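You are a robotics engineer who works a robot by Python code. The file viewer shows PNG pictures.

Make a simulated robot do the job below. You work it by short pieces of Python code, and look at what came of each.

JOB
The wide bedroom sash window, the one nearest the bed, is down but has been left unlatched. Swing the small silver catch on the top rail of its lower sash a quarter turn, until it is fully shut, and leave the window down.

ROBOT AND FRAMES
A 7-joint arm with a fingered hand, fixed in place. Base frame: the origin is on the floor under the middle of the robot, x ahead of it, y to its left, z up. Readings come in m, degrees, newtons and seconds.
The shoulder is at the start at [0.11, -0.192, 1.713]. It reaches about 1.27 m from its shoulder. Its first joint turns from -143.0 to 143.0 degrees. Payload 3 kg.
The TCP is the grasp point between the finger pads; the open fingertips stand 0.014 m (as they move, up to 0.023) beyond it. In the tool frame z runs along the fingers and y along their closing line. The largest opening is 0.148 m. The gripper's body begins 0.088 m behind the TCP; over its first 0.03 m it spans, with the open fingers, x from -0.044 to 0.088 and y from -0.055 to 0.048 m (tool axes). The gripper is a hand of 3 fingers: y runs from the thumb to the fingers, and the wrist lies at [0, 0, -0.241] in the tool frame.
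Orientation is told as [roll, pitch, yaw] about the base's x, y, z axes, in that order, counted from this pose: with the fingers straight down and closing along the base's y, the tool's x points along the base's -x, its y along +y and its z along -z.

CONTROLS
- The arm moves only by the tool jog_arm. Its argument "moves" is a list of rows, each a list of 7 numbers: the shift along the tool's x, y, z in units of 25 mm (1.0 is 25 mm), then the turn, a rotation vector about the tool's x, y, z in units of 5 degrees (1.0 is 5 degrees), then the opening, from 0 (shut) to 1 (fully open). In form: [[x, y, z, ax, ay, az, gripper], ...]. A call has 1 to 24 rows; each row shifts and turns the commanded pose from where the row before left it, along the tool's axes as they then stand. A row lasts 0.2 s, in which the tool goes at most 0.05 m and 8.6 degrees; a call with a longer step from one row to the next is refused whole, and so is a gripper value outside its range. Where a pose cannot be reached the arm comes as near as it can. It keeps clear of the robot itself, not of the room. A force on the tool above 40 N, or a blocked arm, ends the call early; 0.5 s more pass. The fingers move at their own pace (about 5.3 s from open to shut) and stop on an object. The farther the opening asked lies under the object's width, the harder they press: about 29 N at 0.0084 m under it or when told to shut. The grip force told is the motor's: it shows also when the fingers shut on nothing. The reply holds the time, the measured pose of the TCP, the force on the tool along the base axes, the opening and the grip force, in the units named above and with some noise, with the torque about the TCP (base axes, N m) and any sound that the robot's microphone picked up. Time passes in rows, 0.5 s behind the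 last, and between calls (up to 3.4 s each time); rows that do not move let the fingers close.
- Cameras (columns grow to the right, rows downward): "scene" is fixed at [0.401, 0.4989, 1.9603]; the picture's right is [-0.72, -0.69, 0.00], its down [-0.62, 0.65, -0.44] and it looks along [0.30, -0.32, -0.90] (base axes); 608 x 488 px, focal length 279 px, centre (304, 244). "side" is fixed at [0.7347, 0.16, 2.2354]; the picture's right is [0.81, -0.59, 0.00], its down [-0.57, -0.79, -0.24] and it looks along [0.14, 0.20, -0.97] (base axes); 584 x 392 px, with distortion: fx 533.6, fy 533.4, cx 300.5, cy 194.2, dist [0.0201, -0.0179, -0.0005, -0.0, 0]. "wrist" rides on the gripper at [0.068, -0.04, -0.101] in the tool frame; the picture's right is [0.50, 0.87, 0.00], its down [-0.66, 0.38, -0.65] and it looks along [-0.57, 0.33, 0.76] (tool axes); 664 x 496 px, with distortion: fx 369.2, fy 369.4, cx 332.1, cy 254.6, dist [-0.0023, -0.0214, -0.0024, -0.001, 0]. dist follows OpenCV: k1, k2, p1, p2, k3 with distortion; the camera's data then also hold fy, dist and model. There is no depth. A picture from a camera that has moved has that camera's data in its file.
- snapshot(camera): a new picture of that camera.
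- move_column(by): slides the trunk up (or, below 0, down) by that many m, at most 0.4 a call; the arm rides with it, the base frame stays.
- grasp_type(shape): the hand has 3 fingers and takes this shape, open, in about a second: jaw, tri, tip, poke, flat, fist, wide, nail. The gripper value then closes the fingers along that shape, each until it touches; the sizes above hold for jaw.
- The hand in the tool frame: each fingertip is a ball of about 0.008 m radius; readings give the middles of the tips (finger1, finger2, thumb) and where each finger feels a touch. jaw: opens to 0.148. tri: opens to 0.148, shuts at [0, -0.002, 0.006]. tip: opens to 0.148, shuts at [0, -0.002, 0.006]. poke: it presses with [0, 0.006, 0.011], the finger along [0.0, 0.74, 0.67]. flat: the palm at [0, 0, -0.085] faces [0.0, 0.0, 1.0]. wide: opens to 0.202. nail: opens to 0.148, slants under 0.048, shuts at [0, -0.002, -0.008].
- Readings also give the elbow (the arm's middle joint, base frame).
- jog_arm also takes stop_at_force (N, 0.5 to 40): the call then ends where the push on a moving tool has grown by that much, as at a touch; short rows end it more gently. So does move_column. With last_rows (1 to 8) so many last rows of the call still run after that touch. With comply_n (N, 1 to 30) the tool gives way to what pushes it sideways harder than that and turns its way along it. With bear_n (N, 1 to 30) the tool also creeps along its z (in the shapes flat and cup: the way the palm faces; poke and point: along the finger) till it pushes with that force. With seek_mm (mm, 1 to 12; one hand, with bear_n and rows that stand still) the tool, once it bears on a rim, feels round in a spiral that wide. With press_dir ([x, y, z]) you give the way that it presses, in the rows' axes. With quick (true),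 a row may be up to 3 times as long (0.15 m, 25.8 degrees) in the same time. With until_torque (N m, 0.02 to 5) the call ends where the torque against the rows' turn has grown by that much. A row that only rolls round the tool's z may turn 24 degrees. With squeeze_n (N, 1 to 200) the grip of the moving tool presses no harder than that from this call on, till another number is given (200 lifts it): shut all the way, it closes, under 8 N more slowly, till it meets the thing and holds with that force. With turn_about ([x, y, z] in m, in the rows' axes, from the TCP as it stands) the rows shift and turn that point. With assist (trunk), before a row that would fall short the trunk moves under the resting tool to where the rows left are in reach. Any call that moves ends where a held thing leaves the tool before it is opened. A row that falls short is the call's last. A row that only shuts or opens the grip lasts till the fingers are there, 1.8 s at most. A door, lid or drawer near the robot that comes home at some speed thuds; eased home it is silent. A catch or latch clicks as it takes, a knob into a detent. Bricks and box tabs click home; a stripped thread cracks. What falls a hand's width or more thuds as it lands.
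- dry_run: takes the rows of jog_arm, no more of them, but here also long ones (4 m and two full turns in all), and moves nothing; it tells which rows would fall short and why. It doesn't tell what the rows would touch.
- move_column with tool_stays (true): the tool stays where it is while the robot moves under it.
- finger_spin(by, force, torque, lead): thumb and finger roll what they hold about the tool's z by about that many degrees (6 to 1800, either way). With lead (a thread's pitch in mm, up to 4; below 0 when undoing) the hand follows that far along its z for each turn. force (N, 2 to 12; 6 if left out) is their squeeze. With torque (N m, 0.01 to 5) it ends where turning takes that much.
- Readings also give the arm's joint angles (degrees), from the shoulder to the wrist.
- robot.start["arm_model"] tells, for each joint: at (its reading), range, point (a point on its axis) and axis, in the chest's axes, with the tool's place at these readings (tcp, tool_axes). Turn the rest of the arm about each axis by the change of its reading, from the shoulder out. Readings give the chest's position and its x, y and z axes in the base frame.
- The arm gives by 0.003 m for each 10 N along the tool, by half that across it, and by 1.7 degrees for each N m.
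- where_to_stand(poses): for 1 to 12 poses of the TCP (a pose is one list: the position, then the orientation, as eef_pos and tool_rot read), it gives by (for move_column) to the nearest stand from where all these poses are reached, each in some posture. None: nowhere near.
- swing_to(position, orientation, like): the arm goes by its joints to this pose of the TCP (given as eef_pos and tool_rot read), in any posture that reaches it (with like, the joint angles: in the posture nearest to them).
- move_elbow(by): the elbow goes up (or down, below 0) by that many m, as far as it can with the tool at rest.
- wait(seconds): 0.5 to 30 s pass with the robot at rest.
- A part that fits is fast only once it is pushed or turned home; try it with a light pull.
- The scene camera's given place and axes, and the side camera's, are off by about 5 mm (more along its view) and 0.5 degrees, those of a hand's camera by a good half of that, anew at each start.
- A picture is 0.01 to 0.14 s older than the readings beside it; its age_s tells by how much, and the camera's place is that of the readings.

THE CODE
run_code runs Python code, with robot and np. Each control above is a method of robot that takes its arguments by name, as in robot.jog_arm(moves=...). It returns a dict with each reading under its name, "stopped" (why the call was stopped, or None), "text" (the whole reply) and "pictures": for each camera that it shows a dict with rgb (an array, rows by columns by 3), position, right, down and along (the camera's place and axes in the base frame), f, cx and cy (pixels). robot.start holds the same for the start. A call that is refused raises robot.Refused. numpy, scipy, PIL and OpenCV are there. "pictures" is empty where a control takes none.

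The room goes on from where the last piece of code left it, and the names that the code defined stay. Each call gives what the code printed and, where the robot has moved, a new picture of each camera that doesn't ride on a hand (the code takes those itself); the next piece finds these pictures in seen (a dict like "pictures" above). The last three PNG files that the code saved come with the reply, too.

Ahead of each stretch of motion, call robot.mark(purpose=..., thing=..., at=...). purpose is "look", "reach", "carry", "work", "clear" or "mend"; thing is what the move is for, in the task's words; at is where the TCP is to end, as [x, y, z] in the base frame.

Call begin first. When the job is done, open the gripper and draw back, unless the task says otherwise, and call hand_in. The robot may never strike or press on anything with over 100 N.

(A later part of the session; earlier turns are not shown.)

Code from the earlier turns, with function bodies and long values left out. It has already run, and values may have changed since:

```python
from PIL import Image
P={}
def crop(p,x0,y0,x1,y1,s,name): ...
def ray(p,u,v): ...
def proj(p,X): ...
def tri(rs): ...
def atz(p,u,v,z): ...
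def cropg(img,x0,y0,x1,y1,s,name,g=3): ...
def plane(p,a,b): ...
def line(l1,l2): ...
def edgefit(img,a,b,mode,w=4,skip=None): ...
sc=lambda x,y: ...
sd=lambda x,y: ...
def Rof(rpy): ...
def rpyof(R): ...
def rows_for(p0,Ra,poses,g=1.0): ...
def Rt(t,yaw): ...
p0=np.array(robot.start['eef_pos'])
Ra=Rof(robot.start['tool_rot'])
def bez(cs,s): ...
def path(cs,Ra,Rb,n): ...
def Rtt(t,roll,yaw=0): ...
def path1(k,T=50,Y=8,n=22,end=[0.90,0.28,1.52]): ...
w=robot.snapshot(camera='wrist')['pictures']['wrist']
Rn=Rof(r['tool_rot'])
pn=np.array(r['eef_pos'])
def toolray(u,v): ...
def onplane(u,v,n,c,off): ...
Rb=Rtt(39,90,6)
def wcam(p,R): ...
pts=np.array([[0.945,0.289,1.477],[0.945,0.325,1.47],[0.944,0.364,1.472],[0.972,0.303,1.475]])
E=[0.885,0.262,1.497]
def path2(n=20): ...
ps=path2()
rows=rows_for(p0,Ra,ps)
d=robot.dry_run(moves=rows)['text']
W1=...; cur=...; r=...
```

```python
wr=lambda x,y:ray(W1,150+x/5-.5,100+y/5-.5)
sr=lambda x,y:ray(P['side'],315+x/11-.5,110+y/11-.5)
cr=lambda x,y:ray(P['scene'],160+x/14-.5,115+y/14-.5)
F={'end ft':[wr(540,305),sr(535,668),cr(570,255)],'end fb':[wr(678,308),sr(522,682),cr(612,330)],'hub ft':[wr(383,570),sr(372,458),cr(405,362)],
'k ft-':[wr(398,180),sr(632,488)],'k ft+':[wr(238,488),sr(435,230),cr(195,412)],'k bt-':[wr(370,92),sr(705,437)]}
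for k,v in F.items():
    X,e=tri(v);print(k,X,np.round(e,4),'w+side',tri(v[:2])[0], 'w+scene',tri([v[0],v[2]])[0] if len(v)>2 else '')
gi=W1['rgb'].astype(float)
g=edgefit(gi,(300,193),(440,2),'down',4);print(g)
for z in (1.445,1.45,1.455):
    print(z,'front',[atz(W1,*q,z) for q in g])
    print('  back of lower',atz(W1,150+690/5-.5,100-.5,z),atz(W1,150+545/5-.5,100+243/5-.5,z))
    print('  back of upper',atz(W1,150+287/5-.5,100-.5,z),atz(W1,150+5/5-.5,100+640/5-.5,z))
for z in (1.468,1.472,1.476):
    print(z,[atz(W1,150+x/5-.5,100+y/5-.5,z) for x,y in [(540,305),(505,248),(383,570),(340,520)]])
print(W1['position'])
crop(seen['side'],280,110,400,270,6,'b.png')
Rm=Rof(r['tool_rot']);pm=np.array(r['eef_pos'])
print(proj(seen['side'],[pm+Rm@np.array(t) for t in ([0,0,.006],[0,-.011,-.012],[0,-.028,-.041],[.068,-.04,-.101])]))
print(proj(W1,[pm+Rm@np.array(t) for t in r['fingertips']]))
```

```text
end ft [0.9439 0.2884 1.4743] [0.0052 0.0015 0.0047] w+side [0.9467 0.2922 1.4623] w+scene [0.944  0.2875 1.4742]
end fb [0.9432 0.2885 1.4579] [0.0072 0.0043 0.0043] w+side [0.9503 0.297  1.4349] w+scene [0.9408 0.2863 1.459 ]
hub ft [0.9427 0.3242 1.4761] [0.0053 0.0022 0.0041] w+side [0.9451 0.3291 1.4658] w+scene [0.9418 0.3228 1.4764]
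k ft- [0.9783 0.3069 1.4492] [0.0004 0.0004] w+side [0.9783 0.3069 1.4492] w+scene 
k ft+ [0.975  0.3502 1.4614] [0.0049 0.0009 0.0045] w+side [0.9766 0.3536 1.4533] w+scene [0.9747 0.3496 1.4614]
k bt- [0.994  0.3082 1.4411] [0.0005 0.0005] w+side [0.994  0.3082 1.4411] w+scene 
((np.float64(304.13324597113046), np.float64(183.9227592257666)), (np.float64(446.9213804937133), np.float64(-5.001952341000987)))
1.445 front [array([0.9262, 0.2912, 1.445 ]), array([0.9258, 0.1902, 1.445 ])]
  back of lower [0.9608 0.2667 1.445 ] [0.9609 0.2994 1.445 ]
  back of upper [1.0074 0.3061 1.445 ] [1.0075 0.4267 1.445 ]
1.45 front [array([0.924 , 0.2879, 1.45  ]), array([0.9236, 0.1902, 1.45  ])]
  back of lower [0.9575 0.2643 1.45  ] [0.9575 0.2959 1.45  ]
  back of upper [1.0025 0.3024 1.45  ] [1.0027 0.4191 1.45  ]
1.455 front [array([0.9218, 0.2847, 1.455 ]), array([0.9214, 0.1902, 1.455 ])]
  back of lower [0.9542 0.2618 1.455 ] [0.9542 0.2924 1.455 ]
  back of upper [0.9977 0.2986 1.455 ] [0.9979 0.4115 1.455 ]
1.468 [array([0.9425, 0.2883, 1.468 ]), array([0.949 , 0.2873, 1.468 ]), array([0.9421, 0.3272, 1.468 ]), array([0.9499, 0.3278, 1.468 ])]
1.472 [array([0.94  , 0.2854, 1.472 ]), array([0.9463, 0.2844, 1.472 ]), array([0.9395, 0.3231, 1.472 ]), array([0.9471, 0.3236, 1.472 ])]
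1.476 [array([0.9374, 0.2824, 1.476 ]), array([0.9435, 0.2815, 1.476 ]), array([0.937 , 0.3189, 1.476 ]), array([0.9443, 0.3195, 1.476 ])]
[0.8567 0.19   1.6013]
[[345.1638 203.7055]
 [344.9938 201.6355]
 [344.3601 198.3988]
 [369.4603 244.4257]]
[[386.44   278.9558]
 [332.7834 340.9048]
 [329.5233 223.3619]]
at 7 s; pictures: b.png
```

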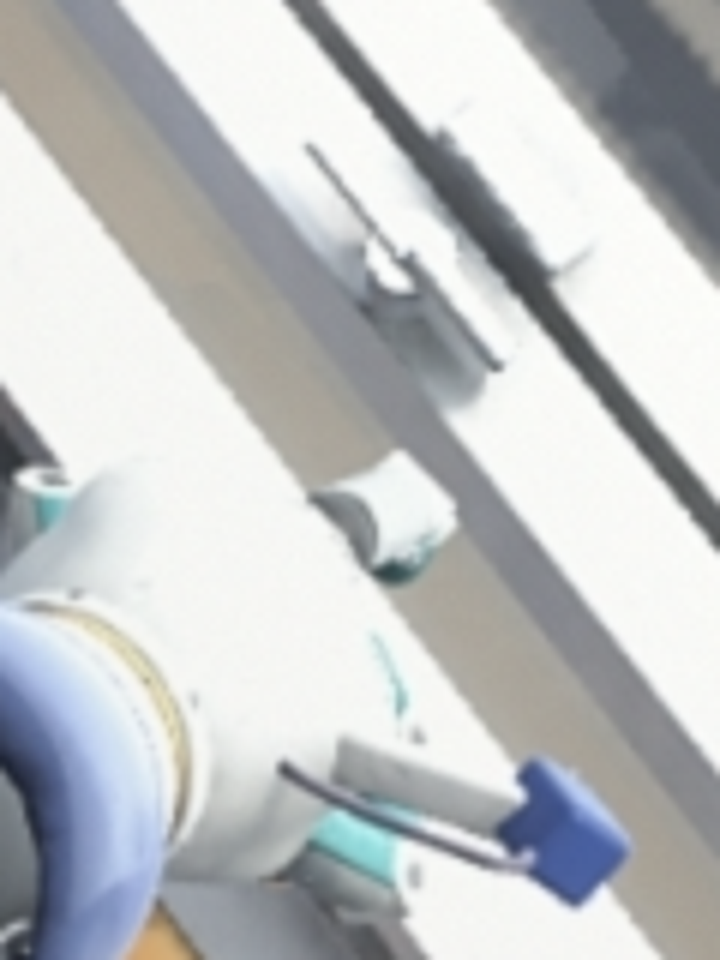

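```python
pts=np.array([atz(W1,150+x/5-.5,100+y/5-.5,z) for x,y,z in [(540,305,1.47),(505,248,1.47),(383,570,1.47),(678,308,1.453),(398,180,1.461),(238,488,1.461)]])
print(pts)
for e in ([0.945,0.289,1.505],[0.952,0.29,1.50],[0.954,0.29,1.503]):
    print(e,proj(wcam(e,Rb),pts).round().tolist())
ps=[([0.953,0.29,1.501],Rb),([0.956,0.291,1.468],Rb),([0.905,0.312,1.468],Rb)]
print(robot.dry_run(moves=rows_for(*cur,ps))['text'])
```

```text
[[0.9413 0.2868 1.47  ]
 [0.9477 0.2858 1.47  ]
 [0.9408 0.3251 1.47  ]
 [0.9384 0.2861 1.453 ]
 [0.9691 0.2976 1.461 ]
 [0.9692 0.3455 1.461 ]]
[0.945, 0.289, 1.505] [[384.0, 218.0], [375.0, 204.0], [332.0, 269.0], [405.0, 214.0], [339.0, 183.0], [288.0, 244.0]]
[0.952, 0.29, 1.5] [[391.0, 231.0], [382.0, 218.0], [337.0, 283.0], [413.0, 227.0], [344.0, 195.0], [291.0, 256.0]]
[0.954, 0.29, 1.503] [[397.0, 234.0], [389.0, 220.0], [343.0, 284.0], [418.0, 229.0], [350.0, 197.0], [296.0, 257.0]]
every row is in reach
fingertips at the last pose, as now bent (base frame): [[0.879, 0.294, 1.488], [0.875, 0.326, 1.487], [0.909, 0.313, 1.464]]
at 7 s; pictures: scene, side
```

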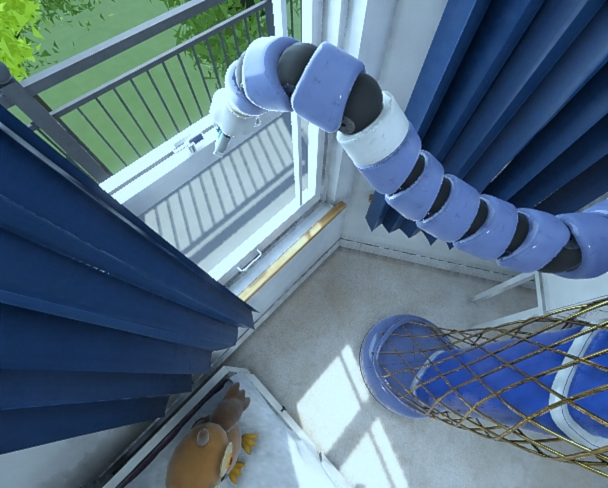

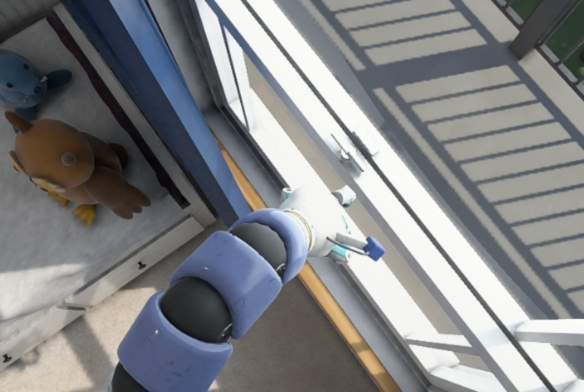

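```python
E2=np.array([0.950,0.289,1.497])
ps=[(cur[0]+(E2-cur[0])*s,Rb) for s in (0.15,0.4,0.65,0.85,0.95,1)]
robot.mark(purpose='reach',thing='small silver catch',at=E2.tolist())
r2=robot.jog_arm(moves=rows_for(*cur,ps));print(r2['text']);cur=(E2,Rb)
W2=robot.snapshot(camera='wrist')['pictures']['wrist'];Image.fromarray(W2['rgb']).save('c.png')
crop(W2,260,140,460,340,5,'a.png')
S2=robot.snapshot(camera='side')['pictures']['side'];crop(S2,315,110,395,190,11,'b.png')
```

```text
t: 8.3
eef_pos: [0.9501, 0.2892, 1.4985]
tool_rot: [-38.9, -0.3, 95.7]
wrist_force: [0.0, 0.3, 0.4]
ft_torque: [0.0, -0.02, -0.01]
finger_gap: 0.0
gripper_force: 0.1
shape: poke
fingertips: [[0.0158, 0.0084, -0.0323], [-0.0157, 0.0102, -0.0316], [-0.0004, 0.0, 0.0064]]
joint angles: [-57.2, 32.4, 14.1, 6.4, -17.2, -28.3, -161.8]
elbow: [0.5429, 0.1693, 1.6364]
joints allow a turn about the tool's z of: [330.0, -10.0]
trunk travel left (down, up): [-0.831, 0.059]
chest position: [0.0033, 0.001, 1.631]
chest axes: [[1.0, 0.0001, -0.002], [-0.0001, 1.0, -0.0003], [0.002, 0.0003, 1.0]]
at 8 s; pictures: scene, side, c.png, a.png, b.png
```

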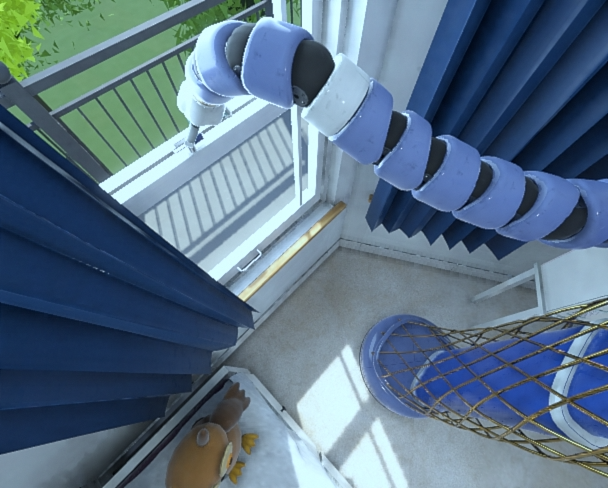

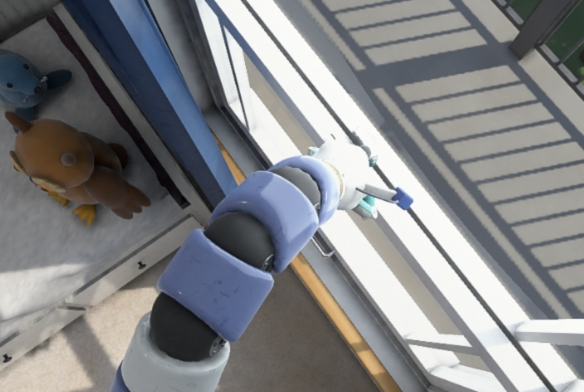

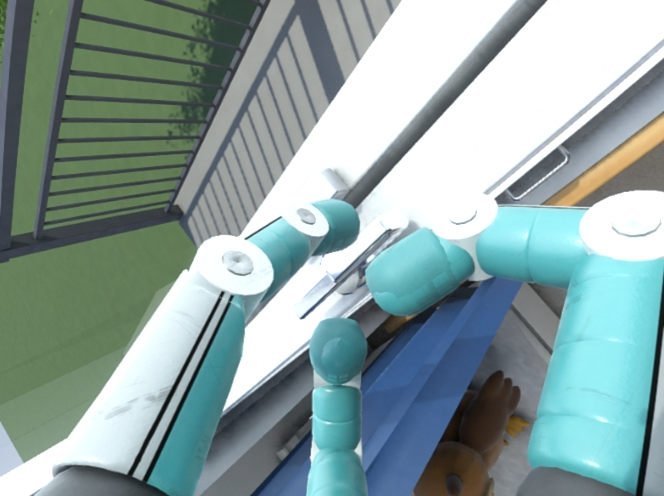

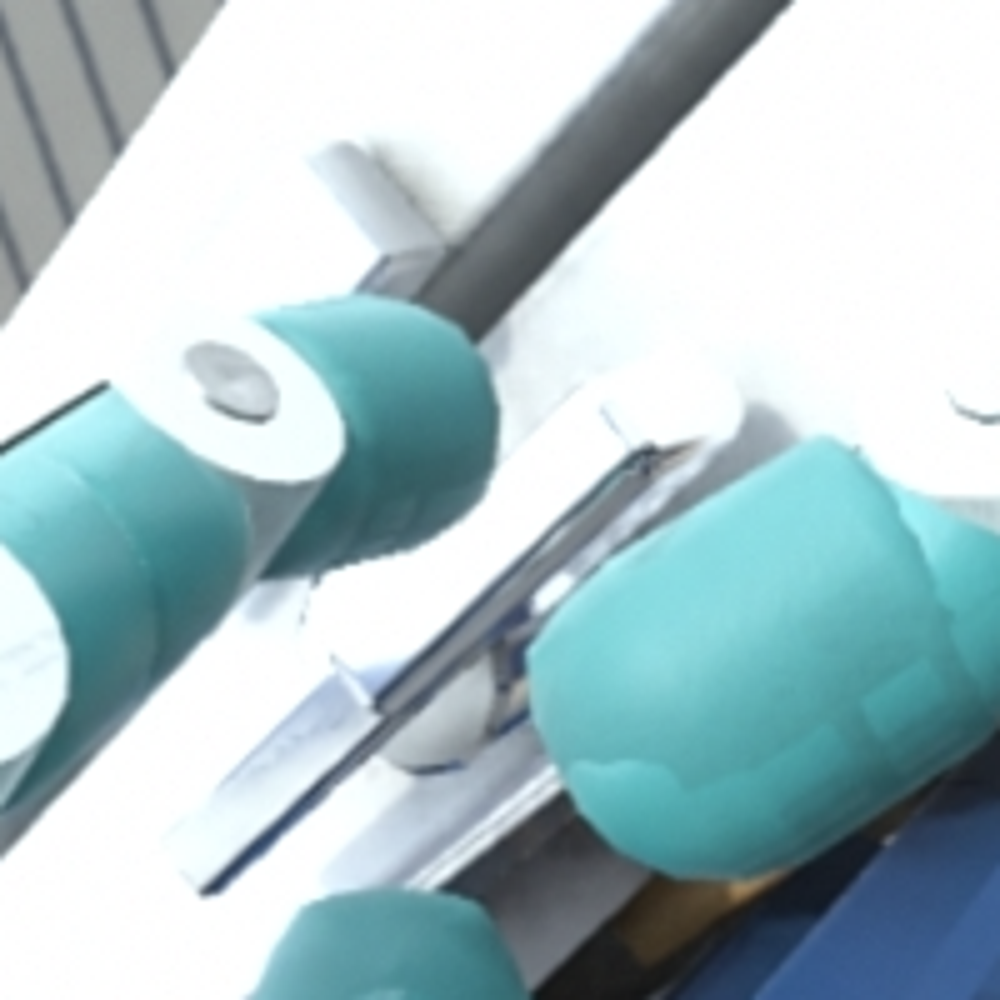

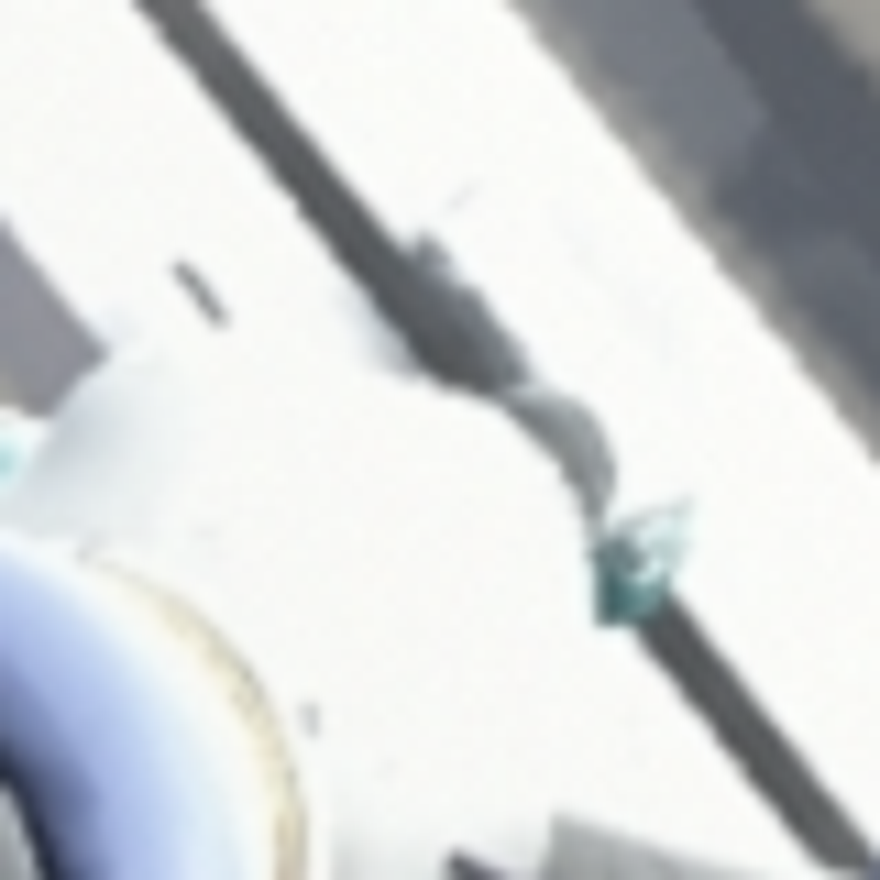

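```python
w2=lambda x,y:ray(W2,260+x/5-.5,140+y/5-.5)
F={'end ft':[wr(540,305),w2(645,448)],'end bt':[wr(503,245),w2(590,385)],'hub ft':[wr(383,570),w2(375,708)],'hub bt':[wr(340,520),w2(328,650)],
'k ft-':[wr(398,180),w2(383,255)],'k bt-':[wr(370,92),w2(305,160)],'k fb':[wr(472,180),w2(445,248)]}
for k,v in F.items():
    X,e=tri(v);print(k,X,np.round(e,4))
g1=edgefit(W1['rgb'].astype(float),(304,184),(440,3),'down',3)
g2=edgefit(W2['rgb'].astype(float),(490,188),(655,46),'down',4)
print('front',line(plane(W1,*g1),plane(W2,*g2)))
a=lambda x,y:(150+x/5-.5,100+y/5-.5);b=lambda x,y:(260+x/5-.5,140+y/5-.5)
print('back lower',line(plane(W1,a(690,0),a(545,243)),plane(W2,b(795,0),b(480,338))))
print('back upper',line(plane(W1,a(287,0),a(5,640)),plane(W2,b(228,0),b(0,330))))
R2=Rof(r2['tool_rot']);p2=np.array(r2['eef_pos'])
T=[p2+R2@np.array(t) for t in r2['fingertips']];print(T,proj(W2,T))
print('tongue end',atz(W2,*b(205,893),1.466),atz(W2,*b(160,840),1.466))
```

```text
end ft [0.9409 0.286  1.4706] [0.0004 0.0004]
end bt [0.948  0.2859 1.4701] [0.0001 0.0001]
hub ft [0.9409 0.3248 1.4699] [0.0003 0.0003]
hub bt [0.9476 0.3239 1.4712] [0.0004 0.0004]
k ft- [0.9733 0.3013 1.4558] [0.0003 0.0003]
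k bt- [0.9895 0.305  1.4466] [0.001 0.001]
k fb [0.9722 0.3007 1.4463] [0.0001 0.0001]
front [[0.928  0.1    1.4401]
 [0.9292 0.325  1.438 ]
 [0.9305 0.55   1.4359]]
back lower [[0.9627 0.1    1.4419]
 [0.9659 0.325  1.4375]
 [0.9691 0.55   1.4331]]
back upper [[1.0044 0.1    1.4478]
 [1.0076 0.325  1.4448]
 [1.0107 0.55   1.4418]]
[array([0.925 , 0.2707, 1.5183]), array([0.9209, 0.302 , 1.5168]), array([0.9541, 0.29  , 1.4935])] [[388.0722 278.7733]
 [334.2747 340.4064]
 [330.7663 223.3544]]
tongue end [0.9396 0.3614 1.466 ] [0.9471 0.3619 1.466 ]
at 8 s; pictures: none, as the robot has not moved
```

```python
tipoff=Rb@np.array([-0.0004,0,0.0064])
E3=np.array([0.9625,0.2935,1.4600])-tipoff
ps=[(bez([cur[0],[E3[0],E3[1],1.495],[E3[0],E3[1],1.485],E3],s),Rb) for s in np.linspace(0,1,9)[1:]]
robot.mark(purpose='reach',thing='small silver catch',at=E3.tolist())
r3=robot.jog_arm(moves=rows_for(*cur,ps),stop_at_force=5);print(r3['text'],r3['stopped']);cur=(E3,Rb);print(E3)
W3=robot.snapshot(camera='wrist')['pictures']['wrist'];Image.fromarray(W3['rgb']).save('c.png')
crop(W3,230,120,430,320,5,'a.png')
```

```text
t: 10.5
eef_pos: [0.9576, 0.2943, 1.465]
tool_rot: [-38.9, -0.3, 95.8]
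wrist_force: [-0.5, -0.5, -0.1]
ft_torque: [0.0, -0.01, 0.0]
finger_gap: 0.0
gripper_force: 0.0
shape: poke
fingertips: [[0.0158, 0.0084, -0.0323], [-0.0157, 0.0102, -0.0316], [-0.0004, 0.0, 0.0064]]
joint angles: [-50.4, 30.9, 9.8, 7.5, -16.1, -28.7, -159.4]
elbow: [0.5553, 0.1623, 1.6023]
joints allow a turn about the tool's z of: [330.0, -10.0]
trunk travel left (down, up): [-0.831, 0.059]
chest position: [0.0026, 0.0005, 1.6237]
chest axes: [[1.0, 0.0, -0.0021], [0.0, 1.0, -0.0002], [0.0021, 0.0002, 1.0]] None
[0.9585 0.2927 1.465 ]
at 10 s; pictures: scene, side, c.png, a.png
```

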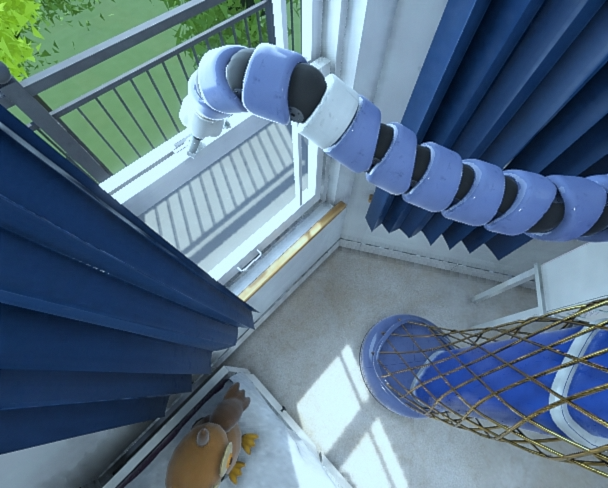

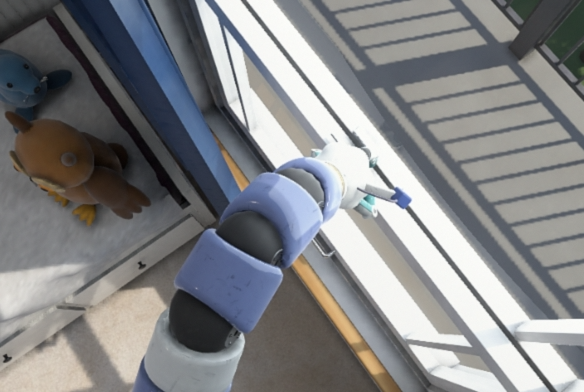

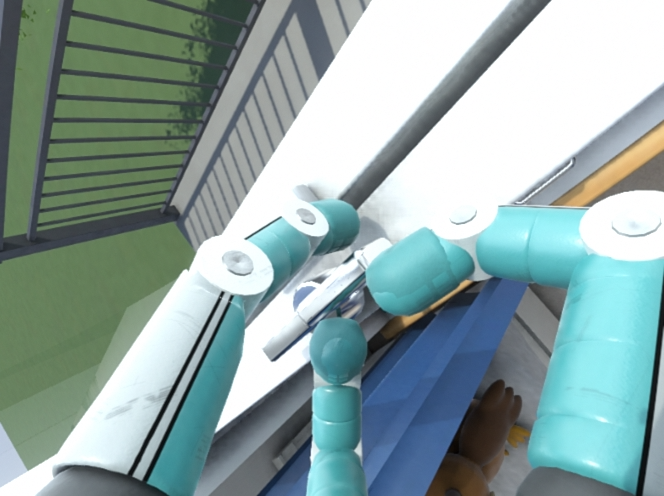

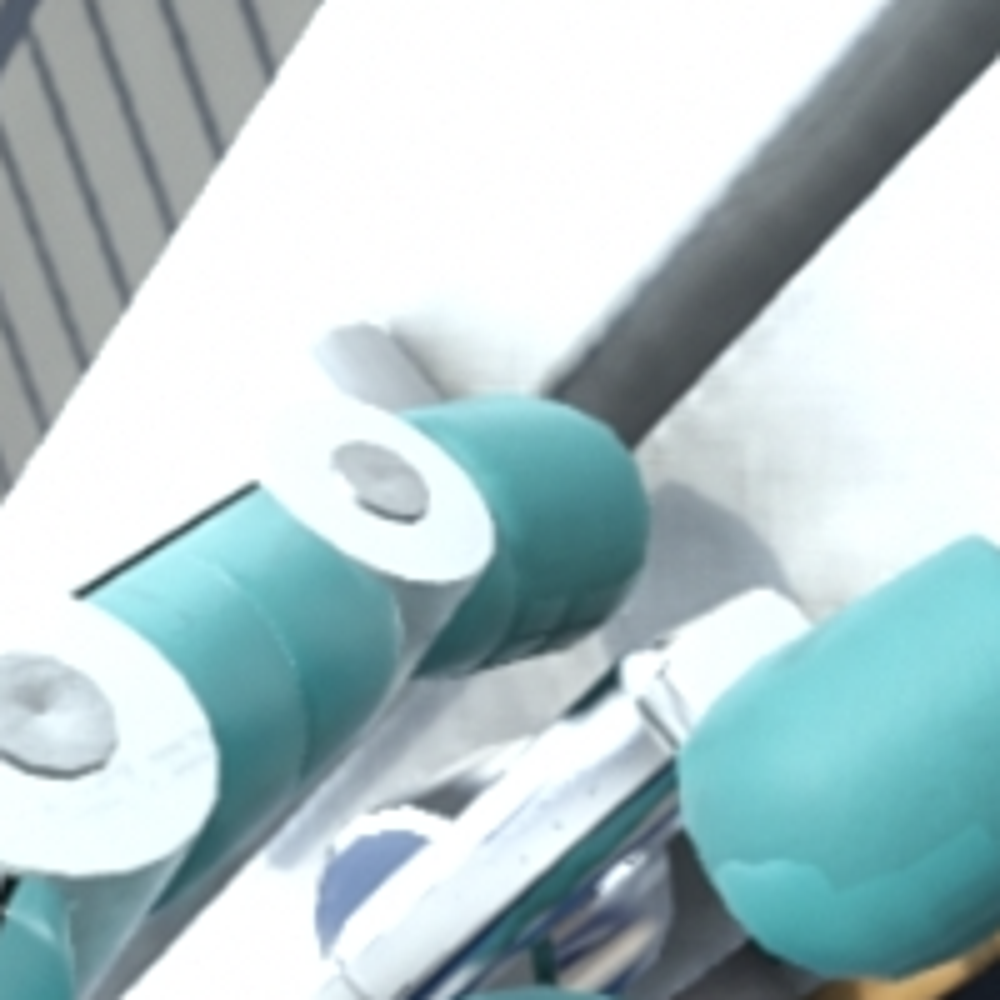

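```python
w3=lambda x,y:ray(W3,230+x/5-.5,120+y/5-.5)
print(tri([wr(503,245),w2(590,385),w3(620,662)]),tri([wr(540,305),w2(645,448),w3(682,755)]))
print('hub',atz(W3,293,301,1.464),atz(W3,314,304,1.464),'tongue',atz(W3,263,348,1.466),atz(W3,272,361,1.466))
C=np.array([0.9455,0.324,1.460])
def arc(th,rr=0.029):
    t=np.radians(th);u=np.array([-np.sin(t),-np.cos(t),0]);n=np.array([-np.cos(t),np.sin(t),0])
    return C+rr*u-0.012*n-tipoff
ps=[(arc(t),Rb) for t in np.linspace(0,90,13)]
print(robot.dry_run(moves=rows_for(*cur,ps))['text'])
```

```text
(array([0.9473, 0.2856, 1.4716]), [np.float64(0.0007858858587316541), np.float64(0.0005432349076487608), np.float64(0.0012061656026886422)]) (array([0.9402, 0.2857, 1.4724]), [np.float64(0.0005630393645164578), np.float64(0.0010922690694119318), np.float64(0.001404598701543257)])
hub [0.9513 0.3301 1.464 ] [0.9445 0.3219 1.464 ] tongue [0.9455 0.3615 1.466 ] [0.9385 0.3618 1.466 ]
every row is in reach
fingertips at the last pose, as now bent (base frame): [[0.887, 0.293, 1.485], [0.883, 0.325, 1.484], [0.916, 0.312, 1.461]]
at 10 s; pictures: scene, side
```

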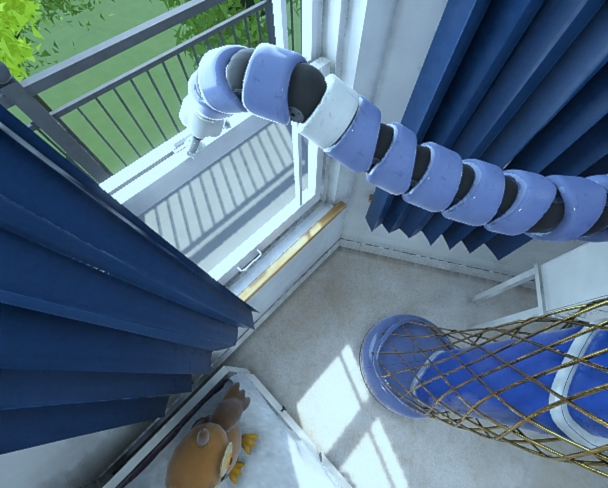

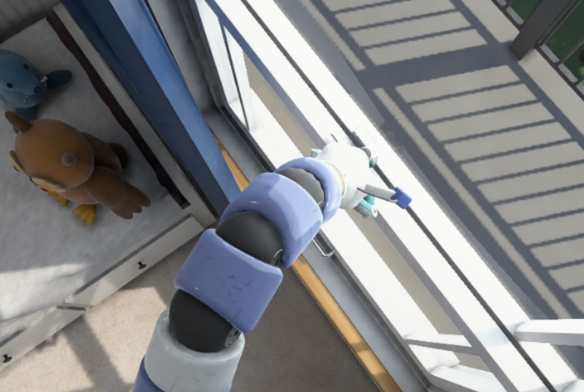

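```python
robot.mark(purpose='work',thing='small silver catch',at=arc(90).tolist())
r4=robot.jog_arm(moves=rows_for(*cur,ps),stop_at_force=14);print(r4['text'],r4['stopped'],arc(90))
cur=(arc(90),Rb) if not r4['stopped'] else (np.array(r4['eef_pos']),Rb)
W4=robot.snapshot(camera='wrist')['pictures']['wrist'];Image.fromarray(W4['rgb']).save('c.png')
crop(W4,190,120,390,320,5,'a.png')
S4=robot.snapshot(camera='side')['pictures']['side'];crop(S4,315,110,395,190,11,'b.png')
```

```text
t: 13.7
eef_pos: [0.9101, 0.3126, 1.4665]
tool_rot: [-38.9, -0.3, 95.8]
wrist_force: [-0.4, -1.5, -0.4]
ft_torque: [-0.01, -0.04, -0.01]
finger_gap: 0.0
gripper_force: 0.0
shape: poke
fingertips: [[0.0158, 0.0084, -0.0323], [-0.0157, 0.0102, -0.0316], [-0.0002, 0.0014, 0.0053]]
touch: [-, -, [-0.0066, -0.0043, 0.0023]]
joint angles: [-52.1, 28.2, 9.1, 12.1, -16.0, -32.6, -158.5]
elbow: [0.5298, 0.1781, 1.5646]
joints allow a turn about the tool's z of: [330.0, -10.0]
trunk travel left (down, up): [-0.826, 0.064]
chest position: [0.0024, 0.0004, 1.6237]
chest axes: [[1.0, 0.0, -0.0019], [0.0, 1.0, -0.0002], [0.0019, 0.0002, 1.0]] None [0.9125 0.3112 1.465 ]
at 14 s; pictures: scene, side, c.png, a.png, b.png
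```

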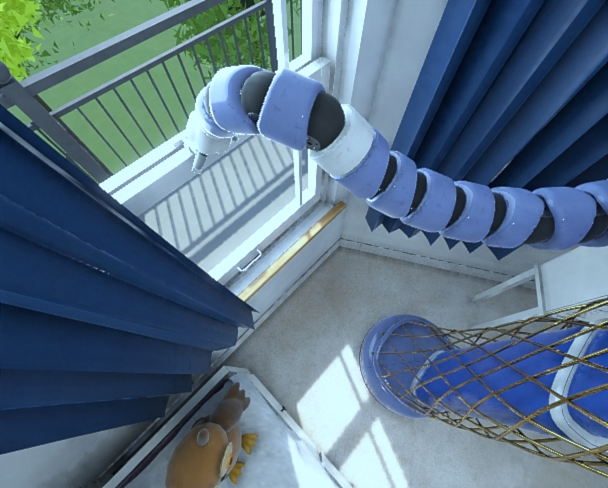

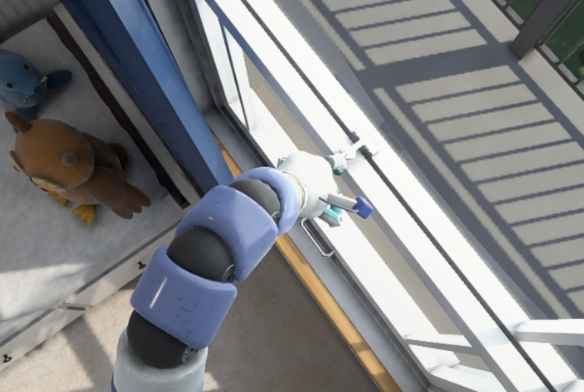

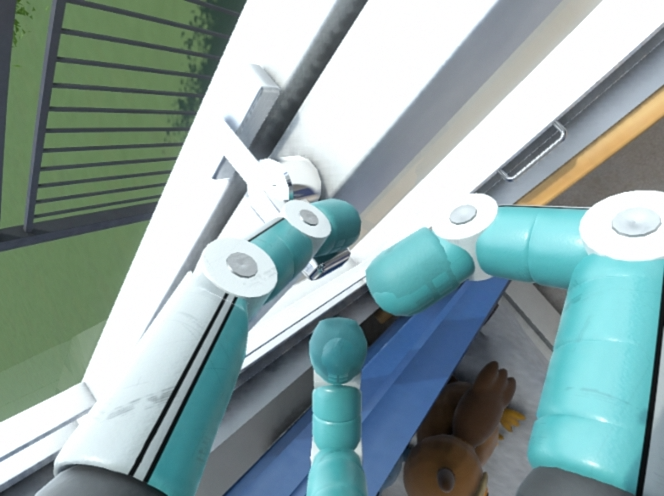

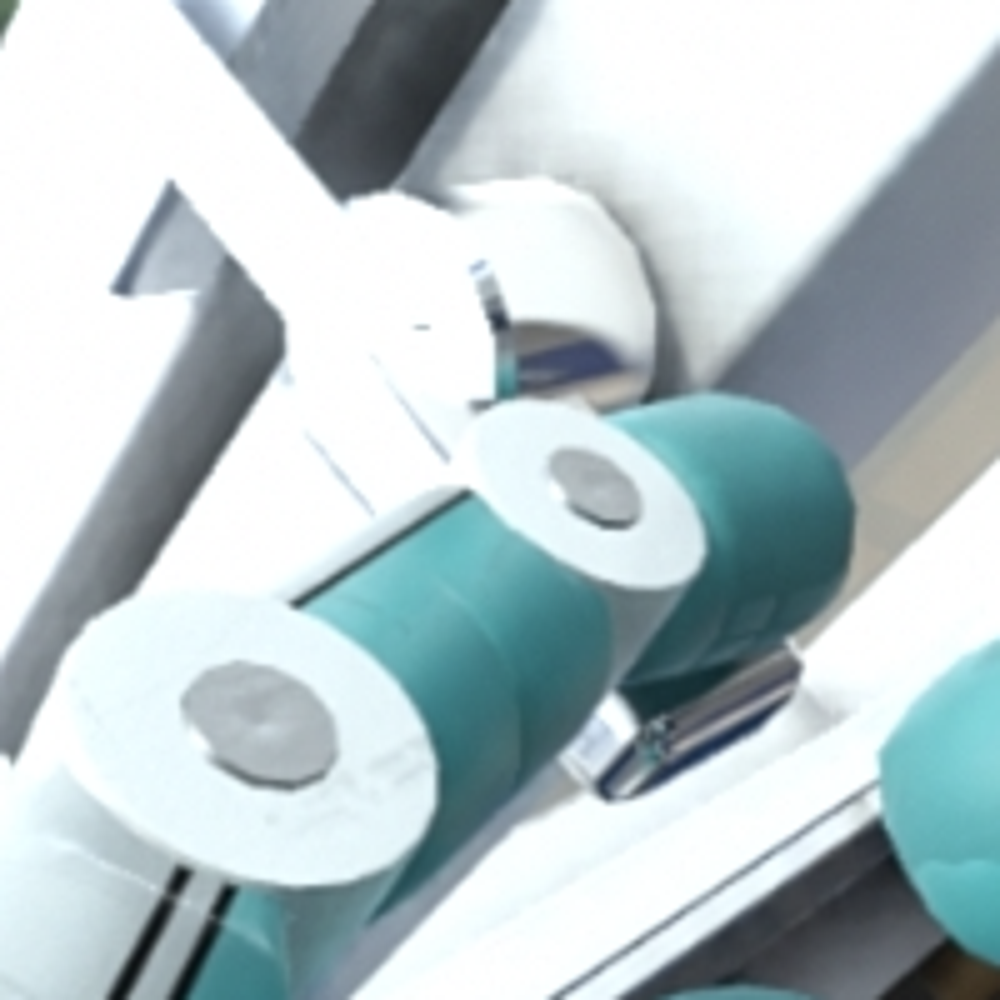

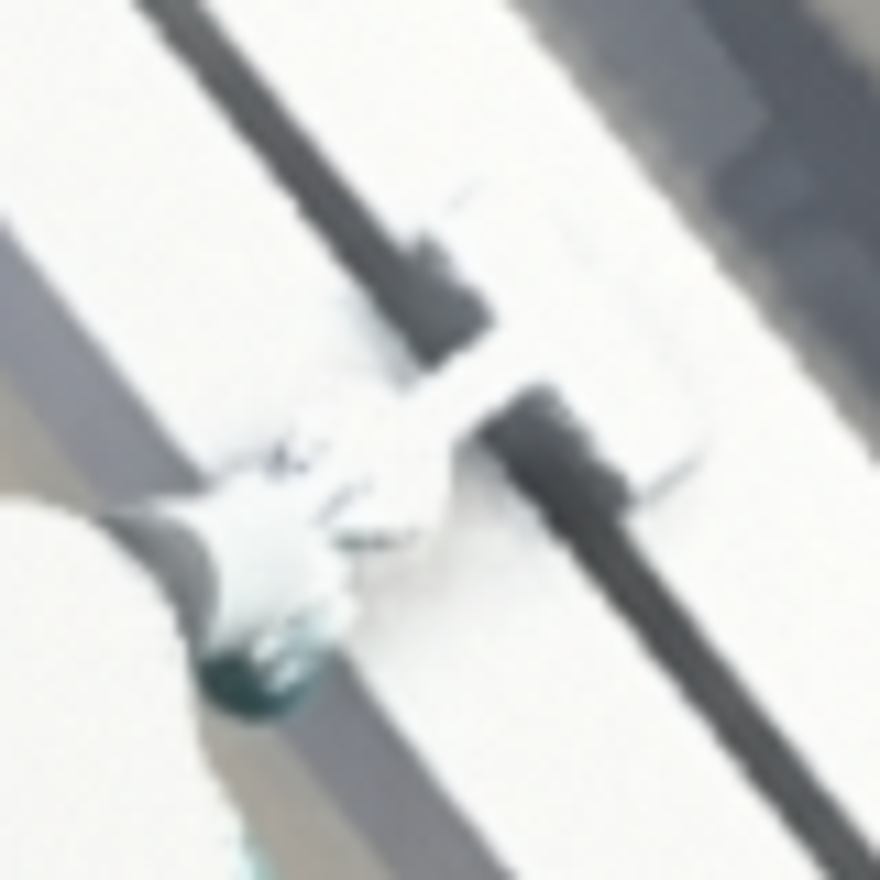

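```python
c4=lambda x,y:(190+x/5-.5,120+y/5-.5)
def ang(W,a,b,z):
    p,q=atz(W,*a,z),atz(W,*b,z);d=p-q;return round(np.degrees(np.arctan2(d[1],d[0])),1),p,q
print(ang(W4,c4(172,0),c4(342,205),1.462),ang(W4,c4(172,180),c4(285,320),1.466),ang(W4,c4(305,430),c4(590,785),1.47))
print(ang(W4,c4(700,392),c4(1000,35),1.44))
```

```text
(np.float64(0.8), array([0.9773, 0.3192, 1.462 ]), array([0.9546, 0.3188, 1.462 ])) (np.float64(0.7), array([0.9663, 0.3274, 1.466 ]), array([0.951 , 0.3272, 1.466 ])) (np.float64(0.9), array([0.9421, 0.3291, 1.47  ]), array([0.9069, 0.3285, 1.47  ]))
(np.float64(89.8), array([0.93  , 0.3181, 1.44  ]), array([0.9298, 0.2795, 1.44  ]))
at 14 s; pictures: none, as the robot has not moved
```

```python
ps=[(cur[0]+np.array([0.0002,0.001,0])*i,Rb) for i in range(1,5)]
robot.mark(purpose='work',thing='small silver catch',at=ps[-1][0].tolist())
r5=robot.jog_arm(moves=rows_for(*cur,ps),stop_at_force=6);print(r5['text'],r5['stopped'])
cur=(ps[-1][0],Rb) if not r5['stopped'] else (np.array(r5['eef_pos']),Rb)
W5=robot.snapshot(camera='wrist')['pictures']['wrist']
crop(W5,190,120,390,320,5,'a.png')
```

```text
t: 14.8
eef_pos: [0.9136, 0.3127, 1.4664]
tool_rot: [-39.1, -0.1, 95.8]
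wrist_force: [-1.7, -3.7, 0.6]
ft_torque: [0.02, -0.03, -0.01]
finger_gap: 0.0
gripper_force: 0.0
shape: poke
fingertips: [[0.0158, 0.0084, -0.0323], [-0.0157, 0.0102, -0.0316], [0.0004, 0.0009, 0.0054]]
touch: [-, -, [-0.0062, -0.0052, 0.0011]]
joint angles: [-52.1, 28.4, 9.0, 11.7, -16.2, -32.3, -158.2]
elbow: [0.531, 0.1798, 1.5683]
joints allow a turn about the tool's z of: [330.0, -10.0]
trunk travel left (down, up): [-0.826, 0.064]
chest position: [0.0027, -0.0011, 1.6239]
chest axes: [[1.0, -0.0002, -0.0017], [0.0002, 1.0, 0.0003], [0.0017, -0.0003, 1.0]] None
at 15 s; pictures: scene, side, a.png
```

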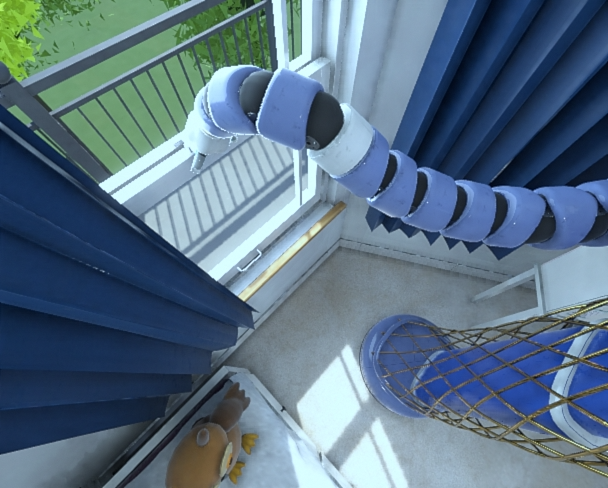

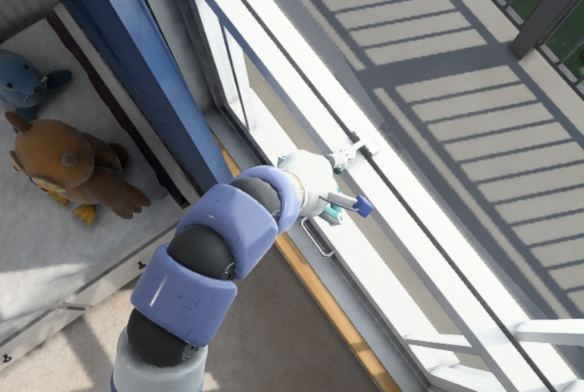

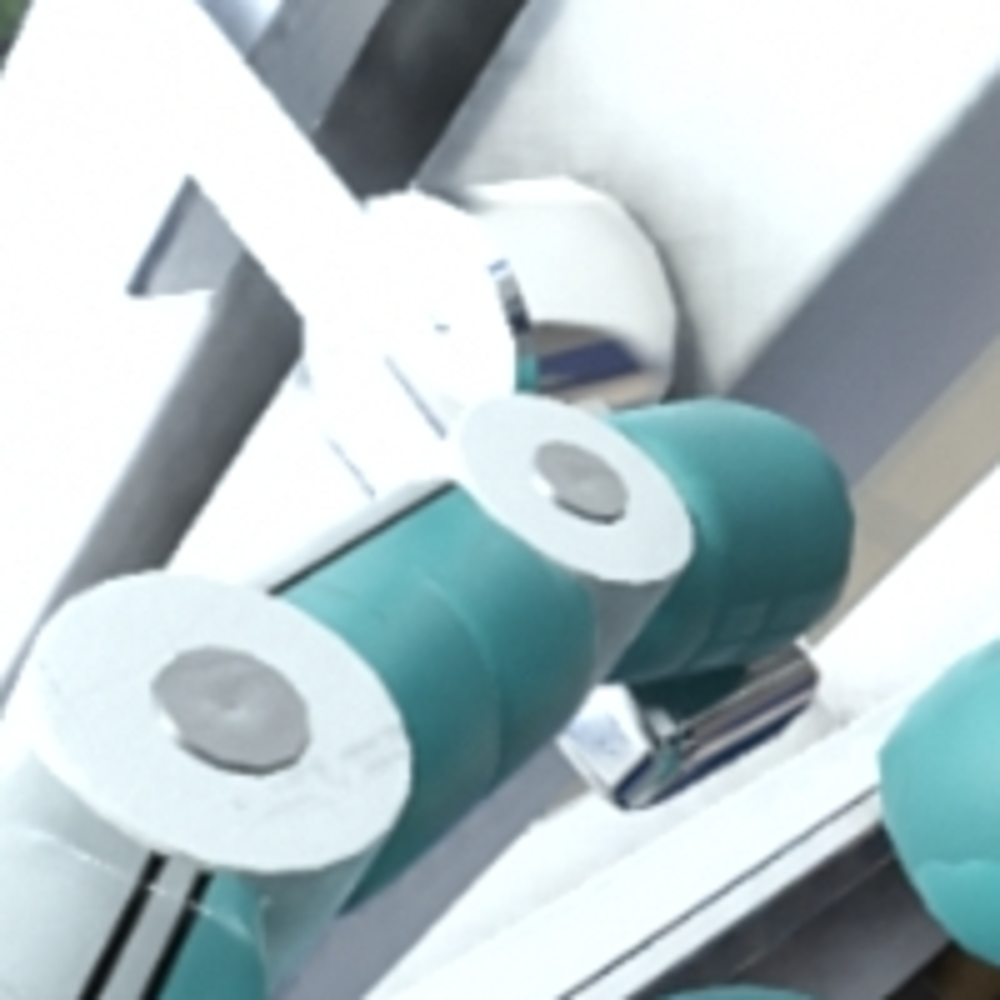

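```python
print(ang(W5,c4(190,0),c4(365,207),1.462),ang(W5,c4(190,177),c4(303,318),1.466),ang(W5,c4(328,440),c4(608,793),1.47))
print(ang(W5,c4(725,392),c4(1000,62),1.44))
for W,(a1,b1) in ((W4,((190,20),(335,195))),(W5,((208,20),(357,197)))):
    g=edgefit(W['rgb'].astype(float),c4(*a1),c4(*b1),'up',3);print(ang(W,*g,1.462))
# tongue position against the keeper's ends
print('keeper +y end',atz(W5,*c4(128,293),1.456))
crop(W5,190,40,390,300,4,'a.png')
```

```text
(np.float64(1.3), array([0.9769, 0.3201, 1.462 ]), array([0.9538, 0.3196, 1.462 ])) (np.float64(0.3), array([0.966 , 0.3281, 1.466 ]), array([0.9508, 0.328 , 1.466 ])) (np.float64(0.3), array([0.941 , 0.3303, 1.47  ]), array([0.9064, 0.3301, 1.47  ]))
(np.float64(90.3), array([0.9292, 0.3186, 1.44  ]), array([0.9294, 0.283 , 1.44  ]))
(np.float64(0.5), array([0.9833, 0.3193, 1.462 ]), array([0.9636, 0.3192, 1.462 ]))
(np.float64(-0.6), array([0.9704, 0.3197, 1.462 ]), array([0.9511, 0.3199, 1.462 ]))
keeper +y end [0.9737 0.3508 1.456 ]
at 15 s; pictures: a.png
```

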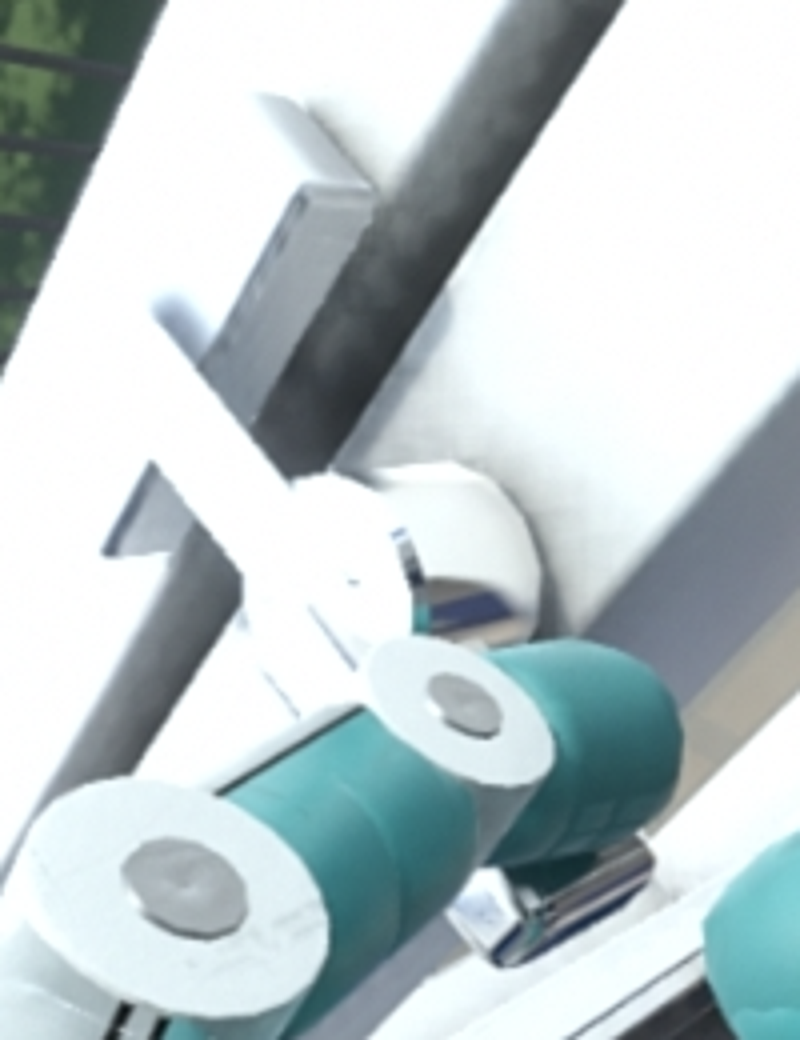

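```python
E6=np.array([0.82,0.225,1.475])
c0=cur[0]
ps=[(bez([c0,c0+[0,-0.035,0],c0+[-0.04,-0.06,0.005],E6],s),Rb) for s in (0.08,0.2,0.38,0.58,0.78,0.93,1)]
rows=rows_for(*cur,ps);d=robot.dry_run(moves=rows)['text'];print(d)
if d.startswith('every'):
    robot.mark(purpose='clear',thing='small silver catch',at=E6.tolist())
    r6=robot.jog_arm(moves=rows);print(r6['text'],r6['stopped']);cur=(E6,Rb)
    if not r6['stopped']:
        print(robot.grasp_type(shape='jaw')['text'])
    W6=robot.snapshot(camera='wrist')['pictures']['wrist'];Image.fromarray(W6['rgb']).save('c.png')
    S6=robot.snapshot(camera='side')['pictures']['side'];crop(S6,315,110,395,190,11,'b.png')
    C6=robot.snapshot(camera='scene')['pictures']['scene'];crop(C6,160,115,220,175,14,'a.png')
```

```text
every row is in reach
fingertips at the last pose, as now bent (base frame): [[0.794, 0.207, 1.495], [0.79, 0.239, 1.494], [0.822, 0.226, 1.471]]
t: 17.2
eef_pos: [0.8208, 0.2245, 1.4762]
tool_rot: [-39.0, 0.3, 96.0]
wrist_force: [0.0, 0.4, -0.7]
ft_torque: [0.03, 0.0, 0.0]
finger_gap: 0.0
gripper_force: 0.0
shape: poke
fingertips: [[0.0158, 0.0084, -0.0323], [-0.0157, 0.0102, -0.0316], [-0.0003, -0.0004, 0.0061]]
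joint angles: [-70.7, 22.0, 31.2, 20.2, 15.1, -39.4, -156.1]
elbow: [0.4896, 0.0841, 1.5202]
joints allow a turn about the tool's z of: [330.0, -10.0]
trunk travel left (down, up): [-0.826, 0.064]
chest position: [0.0029, -0.0008, 1.6226]
chest axes: [[1.0, -0.0001, -0.0016], [0.0001, 1.0, 0.0], [0.0016, 0.0, 1.0]] None
t: 18.1
eef_pos: [0.8207, 0.2244, 1.4766]
tool_rot: [-39.0, 0.3, 95.9]
wrist_force: [0.5, 0.3, -0.7]
ft_torque: [0.0, 0.01, 0.0]
finger_gap: 0.1434
gripper_force: 0.1
shape: jaw
fingertips: [[0.0678, 0.0389, 0.0066], [-0.0678, 0.0388, 0.0072], [-0.0006, -0.0793, 0.0065]]
joint angles: [-70.7, 22.1, 31.1, 20.2, 14.8, -39.4, -156.2]
elbow: [0.4879, 0.0853, 1.5212]
trunk travel left (down, up): [-0.826, 0.064]
chest position: [0.0029, -0.0007, 1.6226]
chest axes: [[1.0, 0.0, -0.0016], [0.0, 1.0, 0.0], [0.0016, 0.0, 1.0]]
at 18 s; pictures: scene, side, c.png, b.png, a.png
```

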